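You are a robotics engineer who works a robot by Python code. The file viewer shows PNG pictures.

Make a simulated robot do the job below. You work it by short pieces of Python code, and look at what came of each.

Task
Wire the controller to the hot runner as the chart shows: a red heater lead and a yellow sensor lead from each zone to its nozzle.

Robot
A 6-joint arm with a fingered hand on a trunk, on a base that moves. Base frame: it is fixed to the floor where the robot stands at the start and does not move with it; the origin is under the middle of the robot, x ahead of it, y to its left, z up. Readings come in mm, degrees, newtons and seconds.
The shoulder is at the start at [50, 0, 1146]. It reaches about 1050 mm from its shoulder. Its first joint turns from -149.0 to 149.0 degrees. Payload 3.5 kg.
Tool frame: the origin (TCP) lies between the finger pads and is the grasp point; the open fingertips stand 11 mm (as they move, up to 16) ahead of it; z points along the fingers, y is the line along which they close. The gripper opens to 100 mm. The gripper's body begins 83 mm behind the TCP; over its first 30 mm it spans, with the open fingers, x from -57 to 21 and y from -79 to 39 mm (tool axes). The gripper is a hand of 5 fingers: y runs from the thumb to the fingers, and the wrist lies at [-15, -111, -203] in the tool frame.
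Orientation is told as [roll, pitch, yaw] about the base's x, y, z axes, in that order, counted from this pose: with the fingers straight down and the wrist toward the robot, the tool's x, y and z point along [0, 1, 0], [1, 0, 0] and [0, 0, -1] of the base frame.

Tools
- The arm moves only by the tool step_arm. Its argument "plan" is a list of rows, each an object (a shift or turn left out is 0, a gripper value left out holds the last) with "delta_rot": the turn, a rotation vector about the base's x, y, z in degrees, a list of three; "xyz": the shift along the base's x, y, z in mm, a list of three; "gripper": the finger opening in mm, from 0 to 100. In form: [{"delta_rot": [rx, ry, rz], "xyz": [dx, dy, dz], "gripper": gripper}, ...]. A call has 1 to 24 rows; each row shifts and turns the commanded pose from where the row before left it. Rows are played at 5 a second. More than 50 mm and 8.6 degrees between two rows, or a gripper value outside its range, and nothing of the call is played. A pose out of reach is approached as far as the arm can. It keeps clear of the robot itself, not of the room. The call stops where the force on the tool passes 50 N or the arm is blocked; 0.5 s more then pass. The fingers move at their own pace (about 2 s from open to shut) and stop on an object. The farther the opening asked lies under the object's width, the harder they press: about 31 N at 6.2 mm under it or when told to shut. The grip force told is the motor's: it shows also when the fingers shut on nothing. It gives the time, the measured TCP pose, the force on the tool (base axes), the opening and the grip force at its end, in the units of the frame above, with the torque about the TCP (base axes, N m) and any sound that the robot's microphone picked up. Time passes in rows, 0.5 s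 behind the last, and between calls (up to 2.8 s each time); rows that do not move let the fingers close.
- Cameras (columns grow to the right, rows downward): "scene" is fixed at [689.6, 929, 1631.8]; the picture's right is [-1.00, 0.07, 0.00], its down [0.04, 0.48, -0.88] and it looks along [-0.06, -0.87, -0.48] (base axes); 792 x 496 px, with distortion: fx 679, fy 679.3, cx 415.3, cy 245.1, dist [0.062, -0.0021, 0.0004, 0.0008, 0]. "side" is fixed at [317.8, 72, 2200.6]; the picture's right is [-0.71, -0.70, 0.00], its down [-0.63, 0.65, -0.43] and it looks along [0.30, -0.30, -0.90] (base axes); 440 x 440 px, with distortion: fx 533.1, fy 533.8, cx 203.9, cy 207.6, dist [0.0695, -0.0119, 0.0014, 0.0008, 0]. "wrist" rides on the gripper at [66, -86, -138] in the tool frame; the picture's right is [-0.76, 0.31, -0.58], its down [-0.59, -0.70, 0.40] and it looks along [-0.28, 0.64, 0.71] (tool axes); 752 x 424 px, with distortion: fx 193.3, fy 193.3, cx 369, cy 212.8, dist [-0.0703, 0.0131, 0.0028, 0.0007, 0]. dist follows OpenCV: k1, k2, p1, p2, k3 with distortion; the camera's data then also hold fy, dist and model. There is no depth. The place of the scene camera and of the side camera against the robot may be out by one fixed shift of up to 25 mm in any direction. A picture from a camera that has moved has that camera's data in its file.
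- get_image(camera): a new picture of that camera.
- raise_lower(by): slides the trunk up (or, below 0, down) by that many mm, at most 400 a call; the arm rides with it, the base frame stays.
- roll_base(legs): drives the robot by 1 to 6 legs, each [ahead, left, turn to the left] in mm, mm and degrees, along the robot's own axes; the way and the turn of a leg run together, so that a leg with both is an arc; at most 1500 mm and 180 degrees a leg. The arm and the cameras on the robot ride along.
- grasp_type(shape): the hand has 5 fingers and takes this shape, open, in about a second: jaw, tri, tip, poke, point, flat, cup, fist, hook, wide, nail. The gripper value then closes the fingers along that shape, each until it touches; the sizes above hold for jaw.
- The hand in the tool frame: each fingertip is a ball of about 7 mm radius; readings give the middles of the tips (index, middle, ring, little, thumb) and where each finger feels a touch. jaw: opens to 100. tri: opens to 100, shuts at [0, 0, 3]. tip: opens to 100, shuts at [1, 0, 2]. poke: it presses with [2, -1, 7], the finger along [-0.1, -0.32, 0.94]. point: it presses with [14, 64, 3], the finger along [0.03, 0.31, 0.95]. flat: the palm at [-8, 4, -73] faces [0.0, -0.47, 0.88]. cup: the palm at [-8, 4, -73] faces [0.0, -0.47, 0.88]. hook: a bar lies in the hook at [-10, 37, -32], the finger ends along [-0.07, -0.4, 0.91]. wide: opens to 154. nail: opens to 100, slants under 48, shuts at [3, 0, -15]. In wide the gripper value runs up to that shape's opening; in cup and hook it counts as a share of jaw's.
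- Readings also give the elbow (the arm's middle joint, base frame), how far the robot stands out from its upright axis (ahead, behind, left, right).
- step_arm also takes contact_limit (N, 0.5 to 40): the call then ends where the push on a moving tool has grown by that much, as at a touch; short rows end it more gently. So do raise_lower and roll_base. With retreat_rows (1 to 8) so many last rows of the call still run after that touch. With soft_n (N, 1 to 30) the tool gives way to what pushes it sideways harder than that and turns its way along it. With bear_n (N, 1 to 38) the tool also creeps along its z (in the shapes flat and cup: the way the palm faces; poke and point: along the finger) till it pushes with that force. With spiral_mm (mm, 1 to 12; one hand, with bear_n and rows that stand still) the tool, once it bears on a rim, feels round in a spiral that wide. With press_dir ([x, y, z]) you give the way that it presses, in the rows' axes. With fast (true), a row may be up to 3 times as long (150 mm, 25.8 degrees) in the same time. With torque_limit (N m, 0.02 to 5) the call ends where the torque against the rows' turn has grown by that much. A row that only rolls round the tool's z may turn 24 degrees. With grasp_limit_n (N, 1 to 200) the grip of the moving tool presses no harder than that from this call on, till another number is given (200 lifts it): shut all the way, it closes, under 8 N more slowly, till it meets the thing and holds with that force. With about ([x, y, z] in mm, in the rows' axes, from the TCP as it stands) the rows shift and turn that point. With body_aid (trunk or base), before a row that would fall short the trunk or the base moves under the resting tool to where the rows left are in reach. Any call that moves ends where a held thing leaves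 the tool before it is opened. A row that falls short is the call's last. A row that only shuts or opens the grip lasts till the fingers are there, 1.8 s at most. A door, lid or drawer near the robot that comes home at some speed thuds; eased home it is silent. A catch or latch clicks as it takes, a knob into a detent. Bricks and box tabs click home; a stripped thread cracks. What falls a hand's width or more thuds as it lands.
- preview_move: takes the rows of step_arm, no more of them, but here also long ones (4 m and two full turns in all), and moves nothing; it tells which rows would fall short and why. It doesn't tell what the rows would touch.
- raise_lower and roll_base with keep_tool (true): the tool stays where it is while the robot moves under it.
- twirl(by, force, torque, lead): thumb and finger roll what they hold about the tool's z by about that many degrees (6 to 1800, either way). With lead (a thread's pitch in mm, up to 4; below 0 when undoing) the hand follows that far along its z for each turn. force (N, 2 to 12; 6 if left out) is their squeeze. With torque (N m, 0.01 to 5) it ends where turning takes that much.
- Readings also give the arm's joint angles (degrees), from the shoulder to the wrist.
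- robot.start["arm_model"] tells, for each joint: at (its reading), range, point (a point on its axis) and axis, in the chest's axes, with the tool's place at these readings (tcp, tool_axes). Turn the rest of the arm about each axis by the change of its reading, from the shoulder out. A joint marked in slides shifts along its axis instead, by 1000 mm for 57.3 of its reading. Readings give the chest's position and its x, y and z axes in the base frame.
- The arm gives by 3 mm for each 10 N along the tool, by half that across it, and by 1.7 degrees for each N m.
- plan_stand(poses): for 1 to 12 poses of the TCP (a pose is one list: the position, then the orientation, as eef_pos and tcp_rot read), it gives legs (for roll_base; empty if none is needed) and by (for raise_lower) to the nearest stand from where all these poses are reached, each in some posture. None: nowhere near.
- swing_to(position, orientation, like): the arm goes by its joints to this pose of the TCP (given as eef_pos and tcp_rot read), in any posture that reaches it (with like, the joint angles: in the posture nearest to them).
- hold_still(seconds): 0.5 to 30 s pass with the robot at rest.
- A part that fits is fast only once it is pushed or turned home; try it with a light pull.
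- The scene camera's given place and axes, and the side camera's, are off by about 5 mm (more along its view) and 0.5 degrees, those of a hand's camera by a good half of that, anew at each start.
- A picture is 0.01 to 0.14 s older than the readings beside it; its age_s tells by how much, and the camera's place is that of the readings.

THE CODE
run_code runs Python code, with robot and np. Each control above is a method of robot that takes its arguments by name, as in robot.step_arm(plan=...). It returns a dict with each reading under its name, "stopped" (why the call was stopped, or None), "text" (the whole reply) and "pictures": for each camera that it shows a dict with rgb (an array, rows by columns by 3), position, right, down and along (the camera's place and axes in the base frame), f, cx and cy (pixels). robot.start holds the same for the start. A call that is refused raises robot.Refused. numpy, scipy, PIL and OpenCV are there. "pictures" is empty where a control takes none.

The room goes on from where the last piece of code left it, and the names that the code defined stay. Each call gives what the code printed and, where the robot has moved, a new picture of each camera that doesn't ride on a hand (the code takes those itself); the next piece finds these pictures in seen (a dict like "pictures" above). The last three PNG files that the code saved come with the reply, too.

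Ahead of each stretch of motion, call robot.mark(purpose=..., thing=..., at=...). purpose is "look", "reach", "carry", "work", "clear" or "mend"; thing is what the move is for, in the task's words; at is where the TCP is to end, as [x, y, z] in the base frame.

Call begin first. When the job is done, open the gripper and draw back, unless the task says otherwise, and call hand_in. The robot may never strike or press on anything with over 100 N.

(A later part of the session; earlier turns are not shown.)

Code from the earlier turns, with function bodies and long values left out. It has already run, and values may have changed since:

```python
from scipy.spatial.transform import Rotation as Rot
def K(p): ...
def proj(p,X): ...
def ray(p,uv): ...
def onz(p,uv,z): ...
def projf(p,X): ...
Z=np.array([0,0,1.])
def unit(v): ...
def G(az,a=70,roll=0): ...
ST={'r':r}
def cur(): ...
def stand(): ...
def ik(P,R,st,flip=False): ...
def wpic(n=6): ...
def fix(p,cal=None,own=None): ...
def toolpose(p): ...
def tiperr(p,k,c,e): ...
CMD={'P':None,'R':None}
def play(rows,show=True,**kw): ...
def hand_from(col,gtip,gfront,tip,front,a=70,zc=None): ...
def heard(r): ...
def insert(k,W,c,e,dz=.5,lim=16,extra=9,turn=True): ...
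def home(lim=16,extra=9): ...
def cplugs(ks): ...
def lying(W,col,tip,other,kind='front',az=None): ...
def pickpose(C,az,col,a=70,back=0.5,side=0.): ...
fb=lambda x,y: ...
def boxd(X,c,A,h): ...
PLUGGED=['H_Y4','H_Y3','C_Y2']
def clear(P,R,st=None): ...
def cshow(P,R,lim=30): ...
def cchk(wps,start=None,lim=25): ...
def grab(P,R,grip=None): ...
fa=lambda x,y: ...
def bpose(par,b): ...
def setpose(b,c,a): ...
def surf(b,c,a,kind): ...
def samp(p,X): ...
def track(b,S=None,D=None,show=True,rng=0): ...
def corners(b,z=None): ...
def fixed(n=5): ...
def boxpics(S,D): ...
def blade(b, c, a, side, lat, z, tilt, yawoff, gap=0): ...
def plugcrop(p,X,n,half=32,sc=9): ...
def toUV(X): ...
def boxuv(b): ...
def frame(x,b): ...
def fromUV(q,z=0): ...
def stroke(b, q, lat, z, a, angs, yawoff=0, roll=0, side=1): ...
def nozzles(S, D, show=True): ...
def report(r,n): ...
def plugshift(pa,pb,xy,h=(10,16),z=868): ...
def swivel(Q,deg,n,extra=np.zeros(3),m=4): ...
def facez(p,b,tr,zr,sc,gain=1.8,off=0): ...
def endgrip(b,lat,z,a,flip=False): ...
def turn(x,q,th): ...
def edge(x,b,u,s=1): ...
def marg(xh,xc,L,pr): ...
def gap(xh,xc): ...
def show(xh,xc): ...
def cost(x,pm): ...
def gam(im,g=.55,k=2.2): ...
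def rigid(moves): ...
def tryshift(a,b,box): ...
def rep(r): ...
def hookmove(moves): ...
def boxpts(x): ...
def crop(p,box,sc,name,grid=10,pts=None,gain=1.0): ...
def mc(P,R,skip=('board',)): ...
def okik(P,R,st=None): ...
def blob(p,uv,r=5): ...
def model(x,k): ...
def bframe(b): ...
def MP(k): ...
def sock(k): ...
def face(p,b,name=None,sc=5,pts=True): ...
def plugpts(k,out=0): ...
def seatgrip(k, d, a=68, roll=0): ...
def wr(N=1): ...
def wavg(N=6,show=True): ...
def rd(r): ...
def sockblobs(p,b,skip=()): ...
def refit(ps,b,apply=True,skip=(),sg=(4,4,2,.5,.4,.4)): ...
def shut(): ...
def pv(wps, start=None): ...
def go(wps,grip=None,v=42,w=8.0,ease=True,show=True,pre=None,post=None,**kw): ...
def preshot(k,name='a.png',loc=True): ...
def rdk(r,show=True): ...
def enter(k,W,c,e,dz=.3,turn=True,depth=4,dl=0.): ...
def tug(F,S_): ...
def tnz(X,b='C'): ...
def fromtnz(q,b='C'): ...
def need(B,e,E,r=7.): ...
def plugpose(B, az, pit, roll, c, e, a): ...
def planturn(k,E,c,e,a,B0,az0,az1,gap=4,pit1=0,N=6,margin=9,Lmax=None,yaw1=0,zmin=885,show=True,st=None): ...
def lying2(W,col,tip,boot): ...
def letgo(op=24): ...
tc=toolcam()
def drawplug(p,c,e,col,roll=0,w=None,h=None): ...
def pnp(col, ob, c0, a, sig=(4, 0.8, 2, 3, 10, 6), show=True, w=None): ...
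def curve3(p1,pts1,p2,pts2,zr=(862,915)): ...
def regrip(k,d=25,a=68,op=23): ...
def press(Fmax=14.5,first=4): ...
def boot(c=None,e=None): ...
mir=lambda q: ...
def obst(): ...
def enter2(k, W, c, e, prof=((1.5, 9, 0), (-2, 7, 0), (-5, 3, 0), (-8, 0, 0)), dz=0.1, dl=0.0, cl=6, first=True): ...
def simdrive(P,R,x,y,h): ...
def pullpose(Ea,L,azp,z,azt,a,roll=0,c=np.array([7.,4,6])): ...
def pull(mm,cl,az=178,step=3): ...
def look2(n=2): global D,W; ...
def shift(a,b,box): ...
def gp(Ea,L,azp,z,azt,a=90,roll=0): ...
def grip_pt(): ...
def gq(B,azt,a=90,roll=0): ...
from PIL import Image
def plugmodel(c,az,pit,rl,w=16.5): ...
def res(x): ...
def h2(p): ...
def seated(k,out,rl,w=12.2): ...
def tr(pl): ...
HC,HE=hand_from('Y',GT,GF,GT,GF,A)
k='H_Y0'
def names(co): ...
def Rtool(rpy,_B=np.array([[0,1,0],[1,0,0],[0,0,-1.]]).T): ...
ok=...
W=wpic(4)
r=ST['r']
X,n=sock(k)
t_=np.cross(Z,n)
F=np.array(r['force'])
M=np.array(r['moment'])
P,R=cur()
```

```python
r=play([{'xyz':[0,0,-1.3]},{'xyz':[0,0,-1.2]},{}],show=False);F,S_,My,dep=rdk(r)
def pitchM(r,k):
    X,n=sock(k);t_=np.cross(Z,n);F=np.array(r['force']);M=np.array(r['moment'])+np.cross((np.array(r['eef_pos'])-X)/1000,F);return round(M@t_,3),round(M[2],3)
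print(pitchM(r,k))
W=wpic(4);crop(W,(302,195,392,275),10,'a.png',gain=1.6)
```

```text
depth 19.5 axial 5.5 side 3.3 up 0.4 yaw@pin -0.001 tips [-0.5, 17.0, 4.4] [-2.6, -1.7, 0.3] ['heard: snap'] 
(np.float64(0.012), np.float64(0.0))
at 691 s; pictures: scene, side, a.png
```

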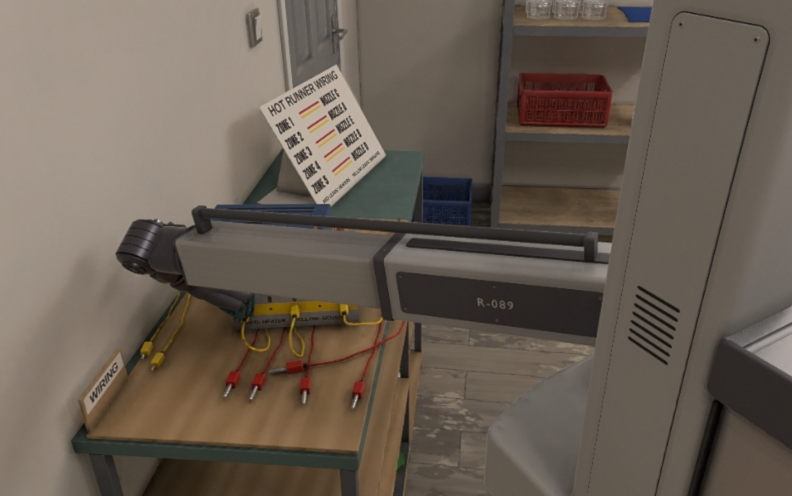

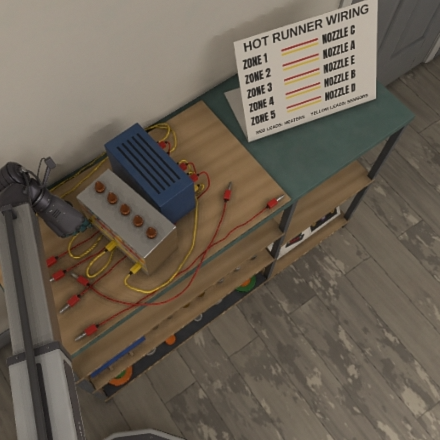

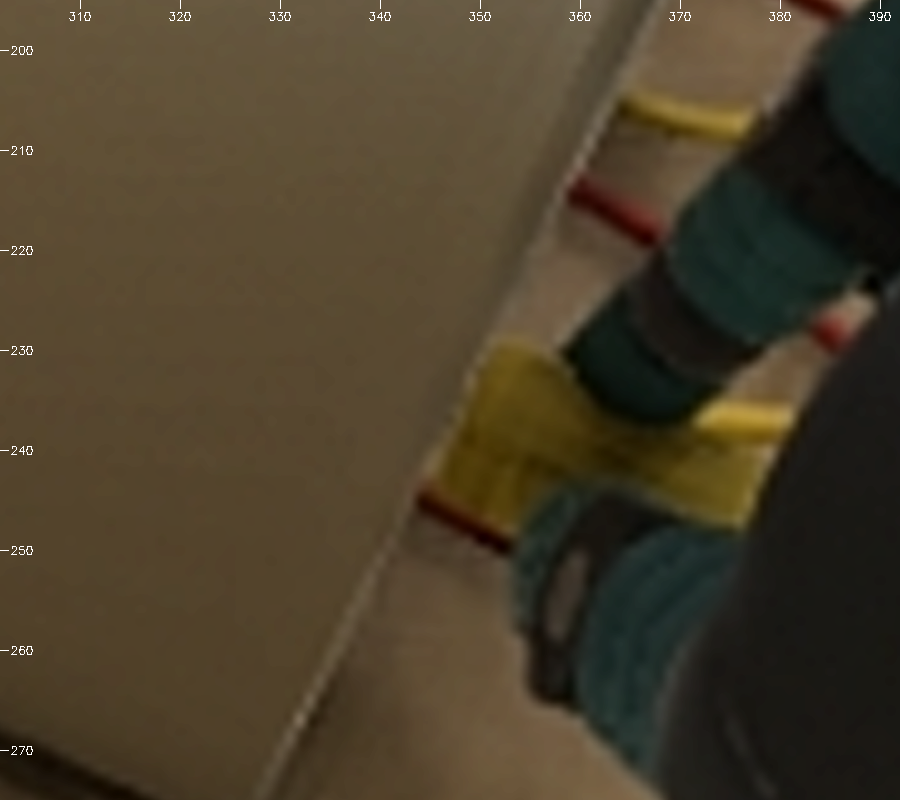

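```python
print('holds',tug(F,S_))
import linecache
hits=[(k_,''.join(v[2])) for k_,v in linecache.cache.items() if k_.startswith('code') and len(v)>2 and 'rake' in ''.join(v[2]).lower()]
print([h[0] for h in hits])
for h in hits[:4]: print('#####',h[0]);print(h[1][:1800])
```

```text
depth 16.2 axial -5.1 side -1.4 up 1.0 yaw@pin 0.041 tips [0.8, 15.8, 3.7] [-0.7, -2.6, 0.9] [] 
holds True
['code331']
##### code331
print('holds',tug(F,S_))
import linecache
hits=[(k_,''.join(v[2])) for k_,v in linecache.cache.items() if k_.startswith('code') and len(v)>2 and 'rake' in ''.join(v[2]).lower()]
print([h[0] for h in hits])
for h in hits[:4]: print('#####',h[0]);print(h[1][:1800])
at 692 s; pictures: scene, side
```

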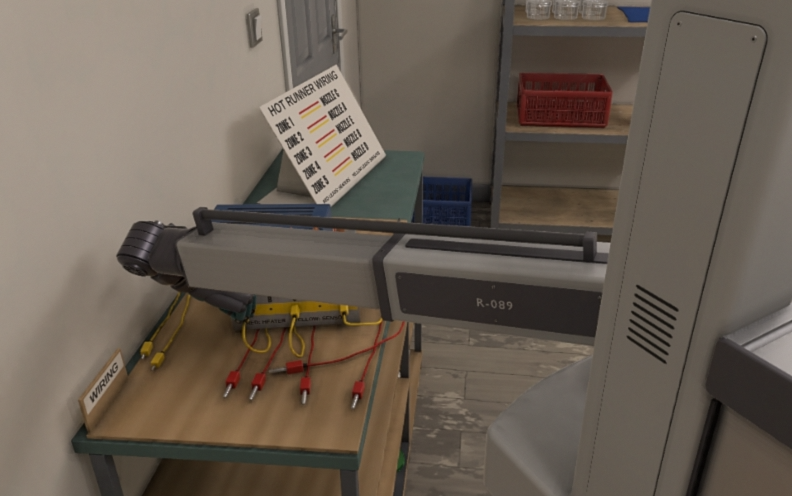

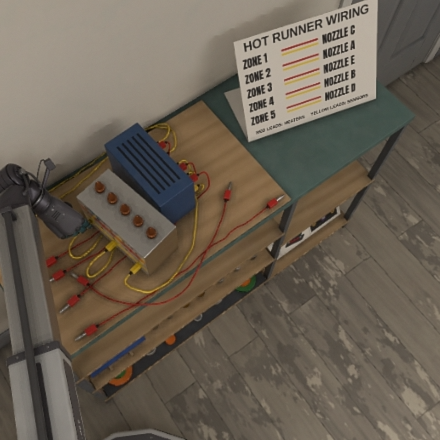

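```python
hits=[(k_,''.join(v[2])) for k_,v in linecache.cache.items() if k_.startswith('code') and len(v)>2 and ('WALLU' in ''.join(v[2]) or ',-12)' in ''.join(v[2]))]
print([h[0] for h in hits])
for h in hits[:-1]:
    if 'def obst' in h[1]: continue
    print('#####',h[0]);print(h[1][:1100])
W=wpic(5)
Image.fromarray(np.clip(W['rgb']*1.4,0,255).astype('uint8')).resize((1504,848),Image.LANCZOS).save('c.png')
```

```text
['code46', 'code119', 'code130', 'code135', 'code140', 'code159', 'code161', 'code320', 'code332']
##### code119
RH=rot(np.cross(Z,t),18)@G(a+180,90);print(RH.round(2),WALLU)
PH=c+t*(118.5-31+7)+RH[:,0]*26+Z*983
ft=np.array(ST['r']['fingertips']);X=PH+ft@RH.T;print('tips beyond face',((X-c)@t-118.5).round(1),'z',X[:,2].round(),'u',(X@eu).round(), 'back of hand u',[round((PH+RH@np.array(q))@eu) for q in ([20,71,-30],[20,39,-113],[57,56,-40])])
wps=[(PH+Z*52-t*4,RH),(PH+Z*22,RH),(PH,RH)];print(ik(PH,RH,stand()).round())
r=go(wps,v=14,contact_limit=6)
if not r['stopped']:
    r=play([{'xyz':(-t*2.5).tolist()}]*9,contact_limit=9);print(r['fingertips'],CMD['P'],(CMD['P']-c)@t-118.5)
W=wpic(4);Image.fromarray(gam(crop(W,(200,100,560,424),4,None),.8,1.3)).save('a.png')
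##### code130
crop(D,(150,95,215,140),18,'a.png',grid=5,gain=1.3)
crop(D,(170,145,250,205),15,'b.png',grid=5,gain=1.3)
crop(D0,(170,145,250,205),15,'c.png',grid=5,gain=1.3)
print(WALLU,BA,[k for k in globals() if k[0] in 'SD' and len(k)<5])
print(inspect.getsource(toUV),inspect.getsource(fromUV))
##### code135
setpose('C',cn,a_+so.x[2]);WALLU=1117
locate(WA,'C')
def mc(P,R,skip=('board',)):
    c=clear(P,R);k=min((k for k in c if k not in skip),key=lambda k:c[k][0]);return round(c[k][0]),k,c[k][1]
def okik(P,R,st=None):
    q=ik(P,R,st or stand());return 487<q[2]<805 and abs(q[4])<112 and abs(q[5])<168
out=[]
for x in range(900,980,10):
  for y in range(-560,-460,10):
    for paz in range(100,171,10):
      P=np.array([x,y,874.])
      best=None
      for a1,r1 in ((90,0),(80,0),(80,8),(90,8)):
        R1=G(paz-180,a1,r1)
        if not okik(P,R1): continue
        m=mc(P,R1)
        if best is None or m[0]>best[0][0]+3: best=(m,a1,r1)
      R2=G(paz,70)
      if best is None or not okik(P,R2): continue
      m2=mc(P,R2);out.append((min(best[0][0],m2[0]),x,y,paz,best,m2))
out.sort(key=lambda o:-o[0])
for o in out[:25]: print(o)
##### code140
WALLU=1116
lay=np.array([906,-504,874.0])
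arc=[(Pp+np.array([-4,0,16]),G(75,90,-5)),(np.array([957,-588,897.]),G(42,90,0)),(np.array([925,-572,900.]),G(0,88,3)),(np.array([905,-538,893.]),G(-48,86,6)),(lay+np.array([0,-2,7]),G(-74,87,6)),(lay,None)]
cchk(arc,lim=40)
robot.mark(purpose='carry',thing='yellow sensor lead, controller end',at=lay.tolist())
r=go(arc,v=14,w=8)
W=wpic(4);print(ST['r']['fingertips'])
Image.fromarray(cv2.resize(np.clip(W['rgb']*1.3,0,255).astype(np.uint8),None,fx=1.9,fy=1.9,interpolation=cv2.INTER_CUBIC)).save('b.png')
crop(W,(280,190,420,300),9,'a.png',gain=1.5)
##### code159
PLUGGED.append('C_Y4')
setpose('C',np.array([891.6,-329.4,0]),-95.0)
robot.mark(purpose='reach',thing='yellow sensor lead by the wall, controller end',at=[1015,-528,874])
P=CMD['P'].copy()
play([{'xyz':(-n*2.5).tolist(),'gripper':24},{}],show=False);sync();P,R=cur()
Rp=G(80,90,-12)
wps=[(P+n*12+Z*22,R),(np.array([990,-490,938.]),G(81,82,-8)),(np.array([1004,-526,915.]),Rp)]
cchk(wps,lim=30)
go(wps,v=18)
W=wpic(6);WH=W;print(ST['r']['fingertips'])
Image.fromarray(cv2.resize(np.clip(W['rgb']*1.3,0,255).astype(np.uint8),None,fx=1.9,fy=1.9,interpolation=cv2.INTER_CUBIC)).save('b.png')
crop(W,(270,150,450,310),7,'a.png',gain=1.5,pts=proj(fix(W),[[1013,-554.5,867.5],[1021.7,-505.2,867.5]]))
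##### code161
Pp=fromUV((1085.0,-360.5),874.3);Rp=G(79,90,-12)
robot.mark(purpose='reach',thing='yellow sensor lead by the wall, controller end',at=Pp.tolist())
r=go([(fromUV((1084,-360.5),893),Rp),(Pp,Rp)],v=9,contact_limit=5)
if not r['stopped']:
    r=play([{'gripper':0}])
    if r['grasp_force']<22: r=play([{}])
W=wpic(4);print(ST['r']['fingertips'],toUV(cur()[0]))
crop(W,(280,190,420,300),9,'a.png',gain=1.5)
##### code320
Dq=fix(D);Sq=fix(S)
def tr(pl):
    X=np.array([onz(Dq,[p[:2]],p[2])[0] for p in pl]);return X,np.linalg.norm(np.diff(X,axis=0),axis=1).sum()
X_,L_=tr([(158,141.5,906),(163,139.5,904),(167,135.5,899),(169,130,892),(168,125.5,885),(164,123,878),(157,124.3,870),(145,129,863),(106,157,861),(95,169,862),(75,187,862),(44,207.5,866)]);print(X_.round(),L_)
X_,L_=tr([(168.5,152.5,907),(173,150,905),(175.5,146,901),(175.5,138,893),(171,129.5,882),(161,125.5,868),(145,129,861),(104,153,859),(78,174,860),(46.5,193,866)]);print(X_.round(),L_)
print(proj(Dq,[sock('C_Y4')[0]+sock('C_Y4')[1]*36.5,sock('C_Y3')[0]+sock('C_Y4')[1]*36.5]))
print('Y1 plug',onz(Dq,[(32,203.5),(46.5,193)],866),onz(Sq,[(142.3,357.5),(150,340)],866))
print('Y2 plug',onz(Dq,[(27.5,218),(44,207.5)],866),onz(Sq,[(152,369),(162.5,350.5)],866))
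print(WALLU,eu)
at 692 s; pictures: c.png
```

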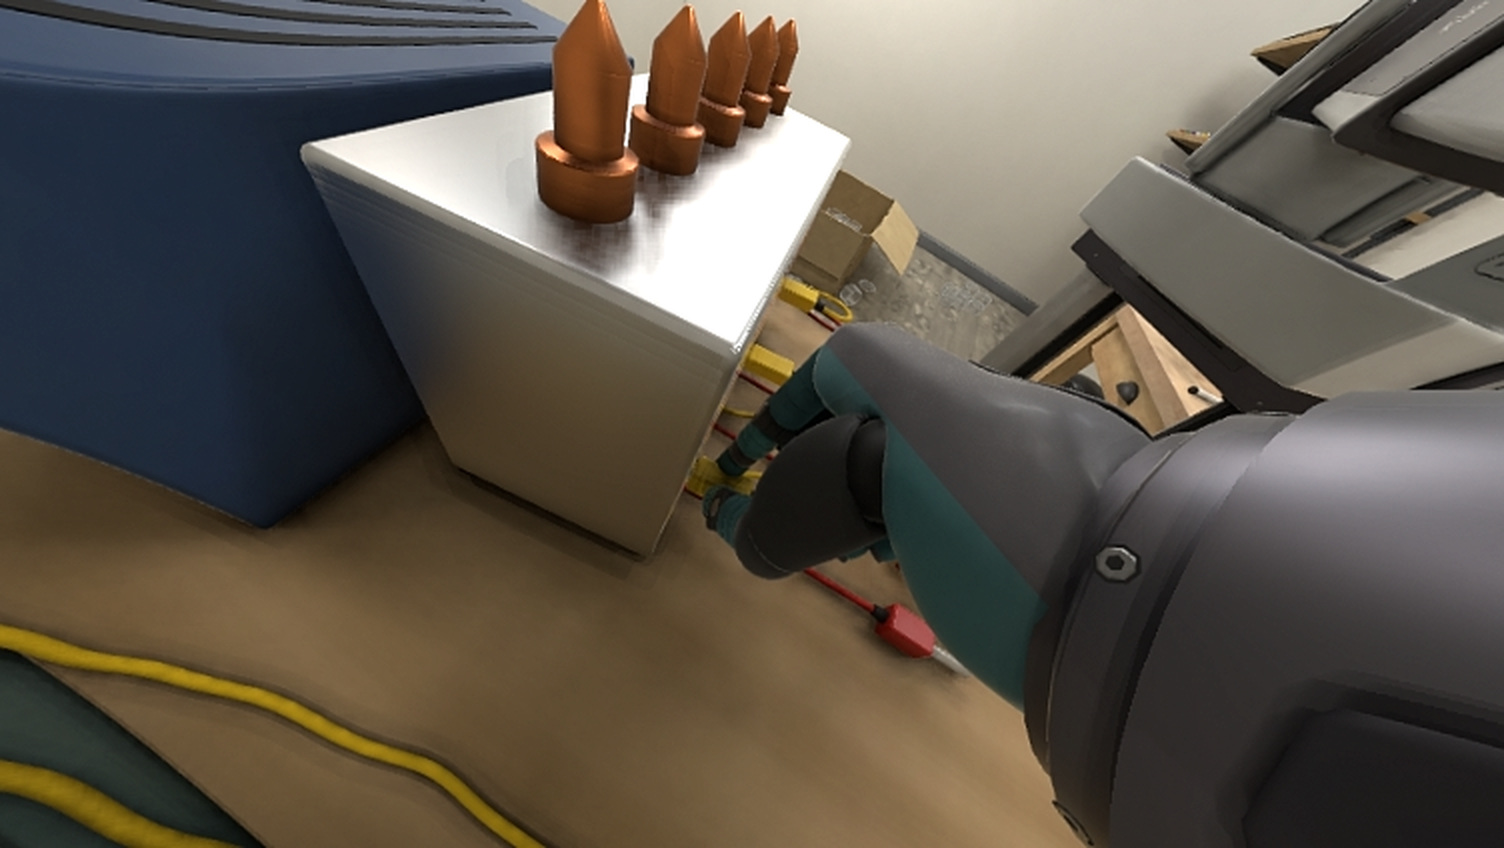

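```python
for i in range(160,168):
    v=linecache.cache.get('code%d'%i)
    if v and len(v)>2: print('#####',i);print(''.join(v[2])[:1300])
print(toUV(np.array([1093.6,-97,0])),toUV(np.array([1065,-63,0])),toUV(np.array([1013,-554.5,0])),toUV(np.array([1021.7,-505.2,0])))
q=fix(W);print('board back edge u',[toUV(p) for p in onz(q,[(15,330),(65,370),(125,422)],859.8)])
```

```text
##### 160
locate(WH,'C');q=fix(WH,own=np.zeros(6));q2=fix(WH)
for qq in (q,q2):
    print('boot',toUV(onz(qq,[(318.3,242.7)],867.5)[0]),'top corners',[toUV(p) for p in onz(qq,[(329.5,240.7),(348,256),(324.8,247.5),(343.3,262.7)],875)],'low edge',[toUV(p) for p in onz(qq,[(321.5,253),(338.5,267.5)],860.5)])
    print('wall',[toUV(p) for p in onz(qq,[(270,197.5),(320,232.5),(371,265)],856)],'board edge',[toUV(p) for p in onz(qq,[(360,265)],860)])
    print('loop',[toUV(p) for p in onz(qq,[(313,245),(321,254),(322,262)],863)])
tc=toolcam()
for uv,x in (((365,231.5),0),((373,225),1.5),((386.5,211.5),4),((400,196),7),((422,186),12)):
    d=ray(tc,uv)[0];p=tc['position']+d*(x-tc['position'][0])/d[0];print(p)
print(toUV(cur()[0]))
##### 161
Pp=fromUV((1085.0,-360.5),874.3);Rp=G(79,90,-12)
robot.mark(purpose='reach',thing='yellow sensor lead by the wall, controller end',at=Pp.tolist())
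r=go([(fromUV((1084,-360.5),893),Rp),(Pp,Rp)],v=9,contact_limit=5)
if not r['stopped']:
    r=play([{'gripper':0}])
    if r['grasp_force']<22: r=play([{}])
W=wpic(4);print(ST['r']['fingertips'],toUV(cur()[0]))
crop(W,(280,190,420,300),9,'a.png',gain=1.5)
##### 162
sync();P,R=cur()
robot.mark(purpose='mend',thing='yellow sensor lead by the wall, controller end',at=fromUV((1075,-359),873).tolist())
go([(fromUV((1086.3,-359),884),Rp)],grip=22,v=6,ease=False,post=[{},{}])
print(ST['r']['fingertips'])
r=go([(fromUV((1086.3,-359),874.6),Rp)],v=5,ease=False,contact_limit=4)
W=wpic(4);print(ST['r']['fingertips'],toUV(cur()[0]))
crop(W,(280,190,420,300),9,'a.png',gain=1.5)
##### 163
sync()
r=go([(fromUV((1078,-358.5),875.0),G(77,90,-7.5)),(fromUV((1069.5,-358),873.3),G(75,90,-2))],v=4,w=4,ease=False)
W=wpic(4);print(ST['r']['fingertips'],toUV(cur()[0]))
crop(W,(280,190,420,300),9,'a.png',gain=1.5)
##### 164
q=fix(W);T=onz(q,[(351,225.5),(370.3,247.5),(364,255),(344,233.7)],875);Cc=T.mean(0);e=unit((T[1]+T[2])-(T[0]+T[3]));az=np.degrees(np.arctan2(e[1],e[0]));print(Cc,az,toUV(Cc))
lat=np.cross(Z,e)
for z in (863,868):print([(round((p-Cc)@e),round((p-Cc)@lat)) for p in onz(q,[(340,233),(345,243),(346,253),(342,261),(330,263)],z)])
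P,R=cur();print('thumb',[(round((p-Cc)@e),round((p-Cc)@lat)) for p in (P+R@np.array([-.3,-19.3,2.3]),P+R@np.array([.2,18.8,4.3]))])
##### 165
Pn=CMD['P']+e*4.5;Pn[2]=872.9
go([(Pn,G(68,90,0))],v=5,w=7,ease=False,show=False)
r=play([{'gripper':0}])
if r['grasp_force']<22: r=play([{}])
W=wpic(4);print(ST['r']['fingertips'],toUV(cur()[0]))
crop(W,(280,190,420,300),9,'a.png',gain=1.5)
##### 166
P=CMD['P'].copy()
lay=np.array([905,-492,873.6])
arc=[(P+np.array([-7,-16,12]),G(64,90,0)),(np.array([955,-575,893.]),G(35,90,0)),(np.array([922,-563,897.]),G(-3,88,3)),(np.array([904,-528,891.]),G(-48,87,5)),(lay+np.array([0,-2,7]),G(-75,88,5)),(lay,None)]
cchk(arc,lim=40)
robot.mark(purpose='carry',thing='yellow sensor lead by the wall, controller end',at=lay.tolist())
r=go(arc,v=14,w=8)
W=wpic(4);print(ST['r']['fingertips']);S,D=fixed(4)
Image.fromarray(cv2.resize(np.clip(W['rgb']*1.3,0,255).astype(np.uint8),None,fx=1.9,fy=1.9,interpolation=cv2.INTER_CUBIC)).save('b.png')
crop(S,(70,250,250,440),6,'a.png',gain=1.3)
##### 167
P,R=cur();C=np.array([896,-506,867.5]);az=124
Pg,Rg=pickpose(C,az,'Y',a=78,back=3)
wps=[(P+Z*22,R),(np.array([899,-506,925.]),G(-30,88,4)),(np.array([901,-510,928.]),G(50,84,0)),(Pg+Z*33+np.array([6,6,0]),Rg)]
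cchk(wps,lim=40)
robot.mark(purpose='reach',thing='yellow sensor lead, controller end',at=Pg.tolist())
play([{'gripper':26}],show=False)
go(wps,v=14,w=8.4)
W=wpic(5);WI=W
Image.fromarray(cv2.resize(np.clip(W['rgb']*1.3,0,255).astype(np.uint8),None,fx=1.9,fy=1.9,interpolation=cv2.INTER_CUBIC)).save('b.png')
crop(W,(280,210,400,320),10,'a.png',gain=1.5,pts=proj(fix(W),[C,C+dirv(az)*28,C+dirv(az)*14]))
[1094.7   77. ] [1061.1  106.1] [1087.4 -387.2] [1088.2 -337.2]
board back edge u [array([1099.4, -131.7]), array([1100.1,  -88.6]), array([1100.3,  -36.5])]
at 692 s; pictures: none, as the robot has not moved
```

```python
P,R=cur();n=sock('H_Y0')[1]
Rp=G(79,90,-12);Ph=fromUV((1083,72),903)
w=[(P-R[:,2]*24+n*4,R),(np.array([945,-85,958.]),G(-60,74,0)),(np.array([1000,-60,958.]),G(-8,80,-3)),(np.array([1055,-72,940.]),G(42,87,-8)),(Ph,Rp)]
PLUGGED.append('H_Y0')
ok=cchk(w,start=(P,R));print(pv(w))
for P_,R_ in ((fromUV((1086.3,72),874.6),Rp),(fromUV((1068,74),873),G(70,76,0))):
    print(ik(P_,R_,stand()).round(),{kk:(round(v[0]),v[1]) for kk,v in clear(P_,R_).items() if v[0]<30})
if ok:
    robot.mark(purpose='clear',thing='yellow sensor plug in A',at=w[0][0].tolist())
    letgo(22)
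    robot.mark(purpose='reach',thing='yellow sensor plug of zone 4, by the wall',at=fromUV((1086.3,72),874.6).tolist())
    r=go(w,v=34)
    W=wpic(6);q=fix(W)
    crop(W,(270,160,450,320),6.5,'a.png',gain=1.5,pts=proj(q,[[1094,-70,867],[1093,-119,867],[1068,-35,867],[1062.5,-86,867]]));print(r['fingertips'])
    Image.fromarray(np.clip(W['rgb']*1.4,0,255).astype('uint8')).resize((1504,848),Image.LANCZOS).save('c.png')
```

```text
rows 23 ok min [ -41.9   79.9  666.5  -41.4 -109.9  -38.9] max [-28.6  85.6 786.1  28.7 -34.  154.8]
clearance {'H': (12, 'thumb', 0), 'H_Y0': (14, 'thumb', 0), 'wall': (1, 'pip', 23)}
(True, 'every row is in reach')
[-29.  78. 726.  30. -35. -41.] {'H': (18, 'wrist'), 'wall': (-3, 'pip'), 'board': (13, 'thumb')}
[-27.  79. 746.  27. -48. -23.] {'H': (2, 'wrist'), 'noz': (19, 'j6'), 'wall': (10, 'pip'), 'board': (17, 'thumb')}
t 698.3 pos [1081.0, -99.1, 902.3] rpy [-0.1, -11.7, -10.9] F [-0.2, 0.4, -0.2] w 20.5 0.1 q [-28.5, 80.1, 0.0, 13.8, 28.5, -37.1, -38.7]  
    joints allow a turn about the tool's z of: [110.0, -60.0] | stops so far: 1, the hardest at 51 N
[[0.0, 17.4, 3.8], [-8.1, -12.3, -31.9], [-22.5, -17.4, -40.6], [-33.0, -16.0, -48.8], [-0.1, -19.3, 3.7]]
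at 698 s; pictures: scene, side, a.png, c.png
```

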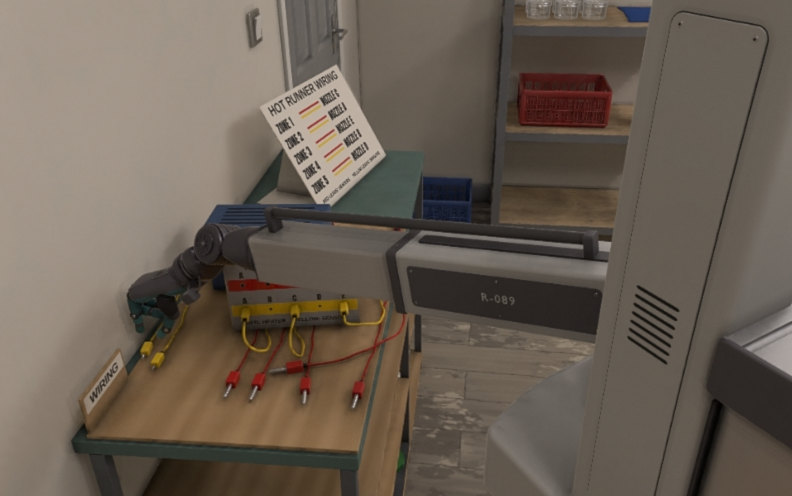

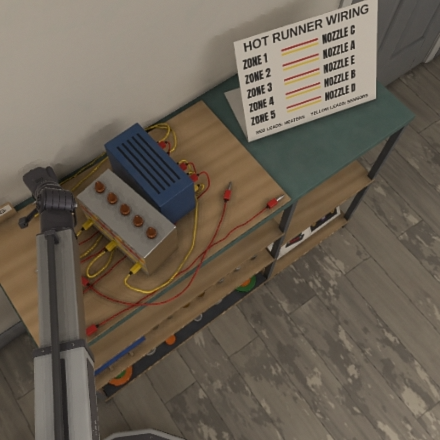

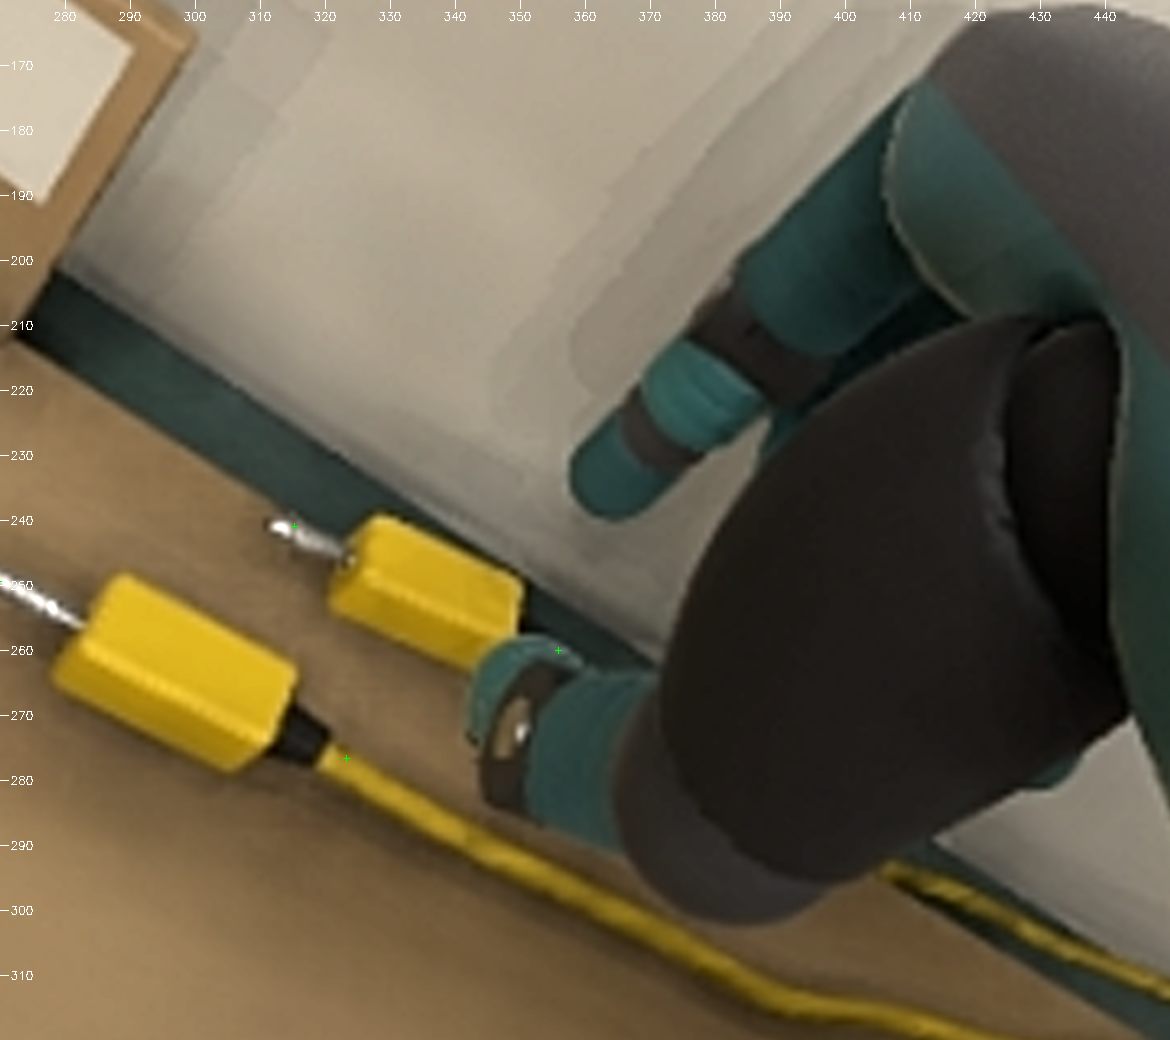

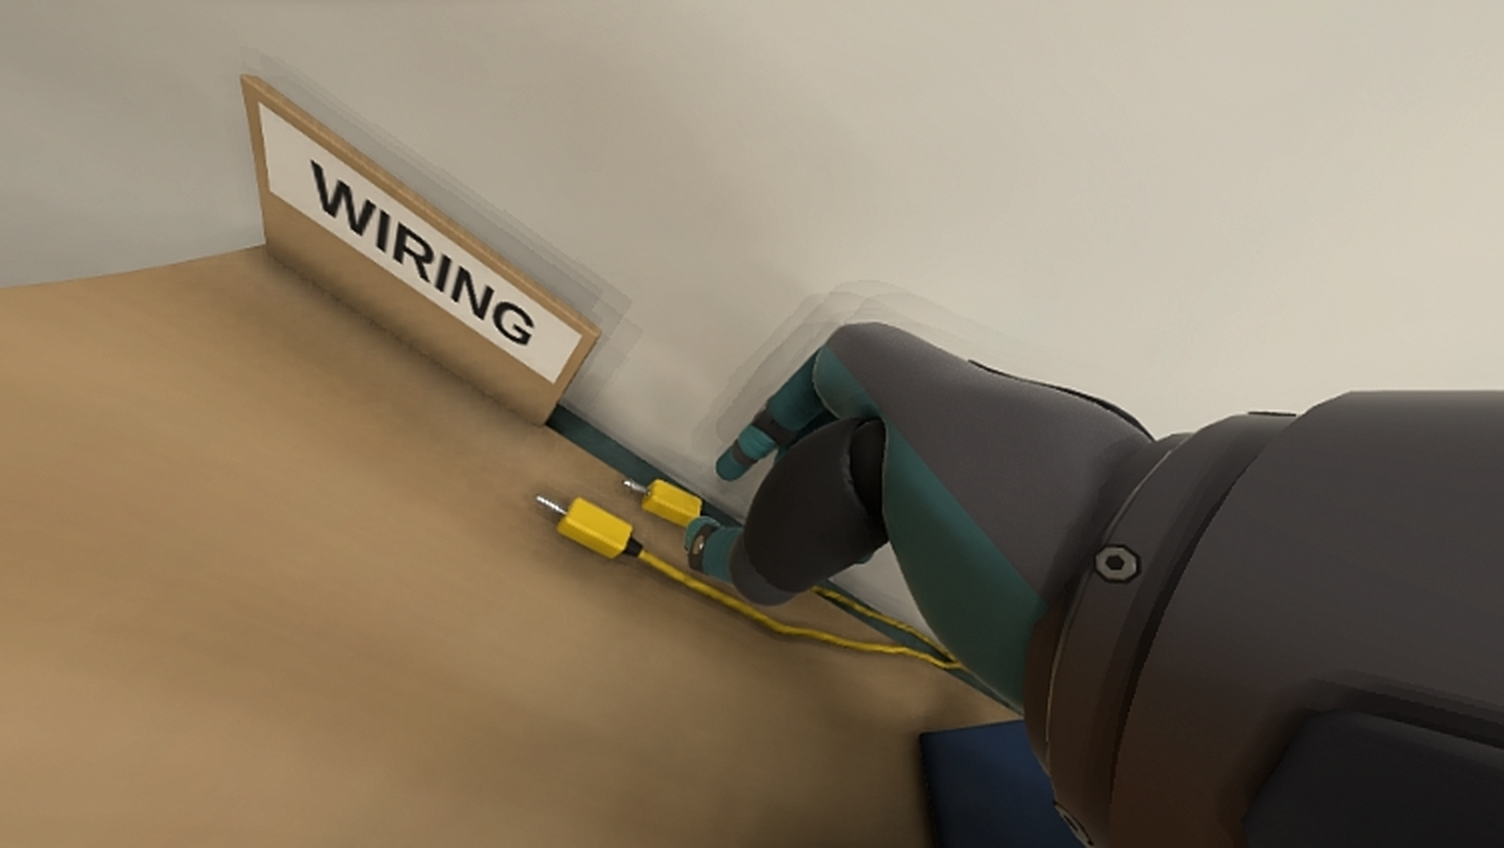

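```python
C,az=lying(W,'Y',(311.2,240.2),(324.0,246.0));print('uv',toUV(C))
print('top corners',[toUV(p) for p in onz(q,[(327.5,239),(350.5,249.3),(323.5,247.3),(347,257.5)],874)],'low edge',[toUV(p) for p in onz(q,[(320.5,253.3),(341,263)],860.5)])
print('wall',[toUV(p) for p in onz(q,[(279,201.5),(320,228.5),(371,262)],856)],'board edge',[toUV(p) for p in onz(q,[(274,213),(311,237.5)],860)])
C2,az2=lying2(W,'Y',(268.5,248.5),(320,276.3));print(toUV(C2),'lead',[toUV(p) for p in onz(q,[(340,288),(365,301),(392,314)],862)])
P,R=toolpose(W);print('TCP',toUV(P),P[2],'reading',toUV(cur()[0]))
for uv,x in (((364.5,233),0),((373,226),1.5),((386.5,212.5),4),((400,197),7),((422,186),12)):
    d=ray(tc,uv)[0];p=tc['position']+d*(x-tc['position'][0])/d[0];X=P+R@p;print(p,toUV(X),X[2].round(1))
```

```text
plug [1092.4  -93.8  867.5] az 90.0 len 14.1
uv [1093.1   80. ]
top corners [array([1095.2,   95.3]), array([1100.1,   68.3]), array([1084.3,   95.6]), array([1088.8,   69.4])] low edge [array([1086.4,   92.1]), array([1089.3,   67.8])]
wall [array([1116.7,  154. ]), array([1116.8,  102.8]), array([1116.3,   28.3])] board edge [array([1097.9,  150.1]), array([1096.9,  107.7])]
plug [1064.4  -60.9  867.5] az 82.4 len 49.3 boot [-233.   55.  867.]
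[1060.2  108. ] lead [array([1063.4,   61.5]), array([1064.1,   30.8]), array([1065.7,   -6.6])]
TCP [1083.5   73.2] 902.018024102853 reading [1082.6   73. ]
[ 0.  18.   3.1] [1101.8   72.6] 902.6
[  1.5  18.8 -12.1] [1099.5   74.2] 917.6
[  4.   22.5 -32.3] [1099.1   76.7] 938.2
[  7.   26.9 -50.3] [1099.9   79.7] 956.8
[ 12.   12.4 -79.5] [1079.9   85.4] 982.3
at 698 s; pictures: none, as the robot has not moved
```

```python
w1=[(fromUV((1086.3,76),890),Rp),(fromUV((1086.6,76),875.3),Rp)]
w2=[(fromUV((1078,77),875.0),G(76,86,-8)),(fromUV((1068,78),873.2),G(72,79,-1))]
cchk(w1+w2)
r=go(w1,v=7,ease=False,contact_limit=5)
print(toUV(cur()[0]),r['fingertips'][0],r['fingertips'][4])
if not r['stopped']:
    r=go(w2,v=5,w=4,ease=False)
W=wpic(5);print(ST['r']['fingertips'],toUV(cur()[0]))
crop(W,(280,190,420,300),8,'a.png',gain=1.5)
```

```text
rows 4 ok min [-28.9  78.3 719.   25.8 -47.  -39.7] max [-27.6  80.  741.7  29.5 -35.  -25. ]
clearance {'H': (9, 'wrist', 4), 'wall': (-3, 'pip', 1), 'board': (16, 'thumb', 2)}
t 699.8 pos [1085.0, -96.5, 876.6] rpy [-0.1, -11.7, -10.9] F [-0.3, -0.9, 1.3] w 20.5 0.1 q [-28.8, 78.0, 0.0, 14.1, 29.6, -35.1, -39.9]  
    touch: [[-0.2, 14.1, 8.1], -, -, -, -] | joints allow a turn about the tool's z of: [110.0, -50.0] | stops so far: 1, the hardest at 51 N
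[1086.1   76.2] [0.0, 17.4, 3.8] [-0.1, -19.3, 3.7]
t 701.2 pos [1066.1, -92.1, 873.2] rpy [11.2, -0.7, -18.0] F [0.4, 0.4, 0.7] w 22.0 0.0 q [-27.4, 79.5, 0.0, 15.1, 26.0, -47.6, -25.1]  
    joints allow a turn about the tool's z of: [90.0, -50.0] | stops so far: 1, the hardest at 51 N
[[0.0, 17.4, 3.8], [-8.1, -12.3, -31.9], [-22.5, -17.4, -40.6], [-33.0, -16.0, -48.8], [-0.1, -19.3, 3.7]] [1066.8   77.5]
at 701 s; pictures: scene, side, a.png
```

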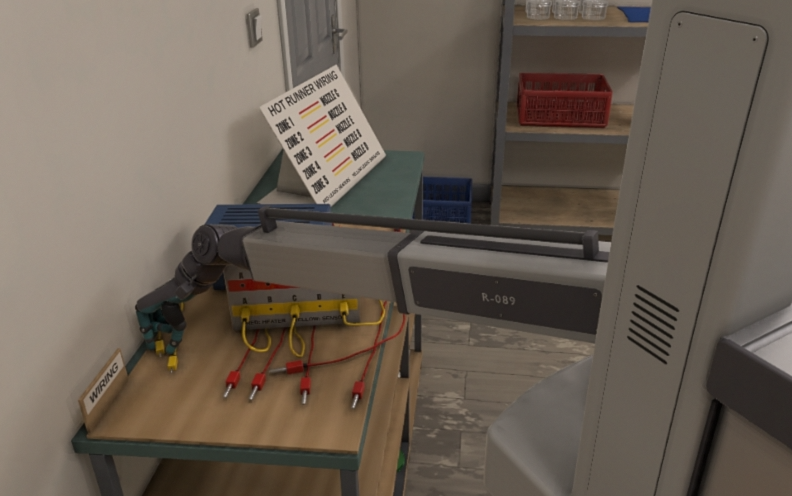

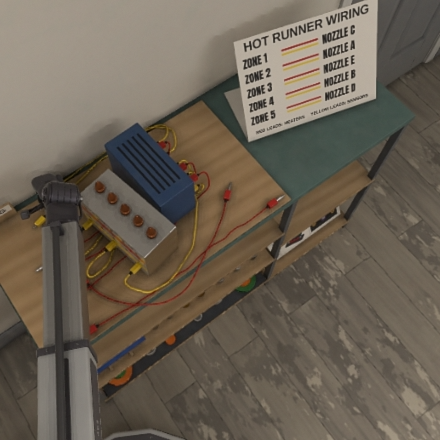

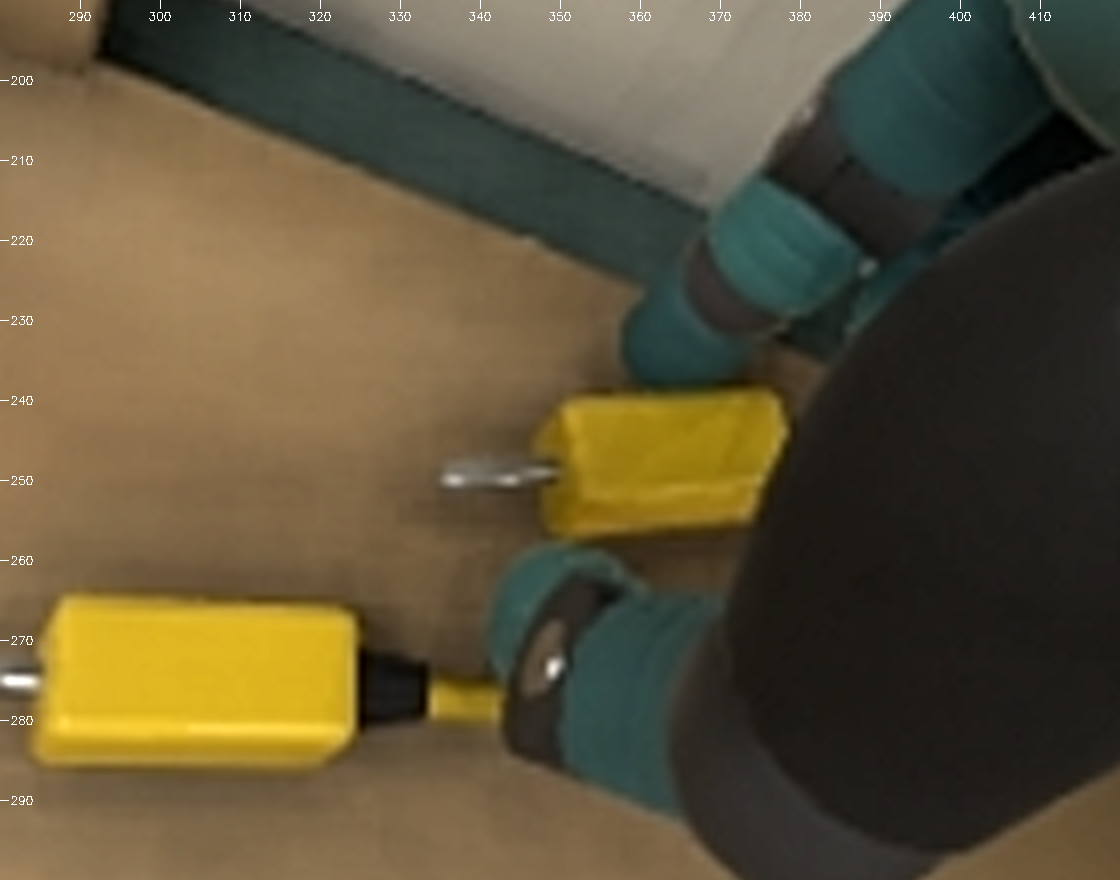

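```python
q=fix(W);C,az=lying(W,'Y',(335,249.6),(349.3,248.7));print(toUV(C))
T=onz(q,[(351,240),(376.5,239),(352.5,252.5),(375,250.5)],874);print(T,[toUV(p) for p in T]);Cc=T.mean(0);e=unit(T[0]+T[2]-T[1]-T[3]);print(Cc,np.degrees(np.arctan2(e[1],e[0])))
T2=onz(q,[(287.5,265),(324,266.5),(286,281),(323.5,281.5)],874);e2=unit(T2[0]+T2[2]-T2[1]-T2[3]);print('Y2',T2.mean(0),np.degrees(np.arctan2(e2[1],e2[0])),'boot',onz(q,[(334,277.5)],867))
P,R=toolpose(W);print('in tool',R.T@(C-P))
for a_ in (76,80,85):
  for az_ in (80,88,96):
    for rl in (0,5):
      P_,R_=pickpose(C,az_,'Y',a_,back=3);R_=G(az_,a_,rl)
      print(a_,az_,rl,ik(P_,R_,stand()).round(),{kk:(round(v[0]),v[1]) for kk,v in clear(P_,R_).items() if v[0]<20 and kk!='board'})
```

```text
plug [1070.2  -97.5  867.5] az 105.9 len 13.3
[1071.7   72.9]
[[1071.7  -82.4  874. ]
 [1078.7 -107.4  874. ]
 [1060.4  -84.6  874. ]
 [1066.8 -105.9  874. ]] [array([1070.8,   88. ]), array([1081.7,   64.4]), array([1060.,   84.]), array([1069.6,   64. ])]
[1069.4  -95.1  874. ] 106.15233953034783
Y2 [1036.8  -50.1  874. ] 98.02664727016827 boot [[1039.2  -73.1  867. ]]
in tool [-5.6  5.   4.7]
76 80 0 [-26.  80. 770.  33. -54. -35.] {'H': (0, 'wrist'), 'noz': (-6, 'j6'), 'wall': (4, 'pip')}
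76 80 5 [-26.  81. 784.  28. -58. -31.] {'H': (14, 'wrist'), 'noz': (2, 'j6'), 'wall': (-1, 'kn')}
76 88 0 [-25.  80. 786.  36. -59. -43.] {'H': (3, 'wrist'), 'noz': (-16, 'j6'), 'wall': (1, 'kn')}
76 88 5 [-26.  81. 798.  31. -63. -39.] {'H': (19, 'wrist'), 'noz': (0, 'j6'), 'wall': (-5, 'kn')}
76 96 0 [-25.  80. 802.  38. -64. -51.] {'H': (9, 'wrist'), 'noz': (-15, 'j6'), 'wall': (-6, 'kn')}
76 96 5 [-25.  81. 813.  33. -67. -47.] {'noz': (4, 'j6'), 'wall': (-11, 'kn')}
80 80 0 [-27.  80. 763.  29. -52. -34.] {'H': (5, 'wrist'), 'noz': (8, 'j6'), 'wall': (4, 'pip')}
80 80 5 [-27.  81. 777.  25. -56. -30.] {'H': (19, 'wrist'), 'noz': (15, 'j6'), 'wall': (-1, 'kn')}
80 88 0 [-26.  80. 777.  33. -57. -43.] {'H': (7, 'wrist'), 'noz': (-4, 'j6'), 'wall': (1, 'kn')}
80 88 5 [-27.  81. 790.  28. -60. -39.] {'noz': (9, 'j6'), 'wall': (-4, 'kn')}
80 96 0 [-25.  80. 793.  35. -62. -51.] {'H': (10, 'wrist'), 'noz': (-9, 'j6'), 'wall': (-5, 'kn')}
80 96 5 [-26.  81. 804.  30. -65. -47.] {'noz': (9, 'j6'), 'wall': (-11, 'kn')}
85 80 0 [-28.  80. 755.  24. -49. -33.] {'H': (16, 'wrist'), 'wall': (4, 'kn')}
85 80 5 [-28.  81. 770.  20. -54. -30.] {'wall': (-1, 'kn')}
85 88 0 [-27.  80. 767.  29. -53. -43.] {'H': (12, 'wrist'), 'noz': (12, 'j6'), 'wall': (2, 'kn')}
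85 88 5 [-28.  81. 781.  24. -57. -39.] {'wall': (-4, 'kn')}
85 96 0 [-26.  80. 780.  32. -58. -52.] {'H': (12, 'wrist'), 'noz': (2, 'j6'), 'wall': (-4, 'kn')}
85 96 5 [-27.  81. 792.  27. -61. -48.] {'noz': (18, 'j6'), 'wall': (-9, 'kn')}
at 701 s; pictures: none, as the robot has not moved
```

```python
A=79;Pk=np.array([1067.2,-101.0,871.9]);Rk=G(76,A,1)
cchk([(Pk,Rk)])
r=go([(Pk,Rk)],v=3.5,w=3,ease=False)
W1=wpic(3)
W=shut()
Image.fromarray(np.hstack([crop(W1,(312,205,392,285),8,None,gain=1.5),crop(W,(312,205,392,285),8,None,gain=1.5)])).save('b.png')
crop(W,(302,205,382,260),14,'a.png',gain=1.5)
```

```text
rows 1 ok min [-27.6  79.5 742.1  25.8 -51.2 -29.1] max [-26.8  79.9 759.3  27.  -47.2 -24.9]
clearance {'H': (7, 'wrist', 1), 'wall': (6, 'kn', 1), 'board': (17, 'thumb', 1), 'noz': (12, 'j6', 1)}
t 702.1 pos [1066.9, -101.8, 870.0] rpy [11.0, 1.2, -14.1] F [-0.5, -0.6, -0.2] w 22.0 0.1 q [-26.6, 79.9, 0.0, 16.1, 27.0, -51.4, -28.9]  
    joints allow a turn about the tool's z of: [90.0, -30.0] | stops so far: 1, the hardest at 51 N
t 703.2 pos [1066.9, -101.4, 870.3] rpy [11.1, 1.1, -14.2] F [0.2, -0.6, -1.0] w 20.3 15.5 q [-26.6, 79.9, 0.0, 16.0, 27.0, -51.4, -28.9]  
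    mean force: [0.3, 0.02, -0.18] | touch: [[-1.0, 7.5, 2.6], -, -, -, [2.7, -9.1, 3.0]] | joints allow a turn about the tool's z of: [90.0, -30.0] | stops so far: 1, the hardest at 51 N
t 703.9 pos [1066.8, -101.4, 870.2] rpy [11.1, 1.1, -14.2] F [0.2, -0.7, 0.2] w 9.1 30.9 q [-26.6, 79.9, 0.0, 16.0, 27.0, -51.4, -28.9]  
    mean force: [-0.27, 0.33, 0.13] | touch: [[0.7, 7.6, 1.8], -, -, -, [1.2, -5.4, 2.6]] | joints allow a turn about the tool's z of: [90.0, -30.0] | stops so far: 1, the hardest at 51 N
[[1.4, 12.0, 2.9], [-9.6, -15.0, -39.2], [-22.2, -17.6, -47.6], [-32.1, -17.7, -56.9], [0.9, -8.5, 2.8]]
at 705 s; pictures: scene, side, b.png, a.png
```

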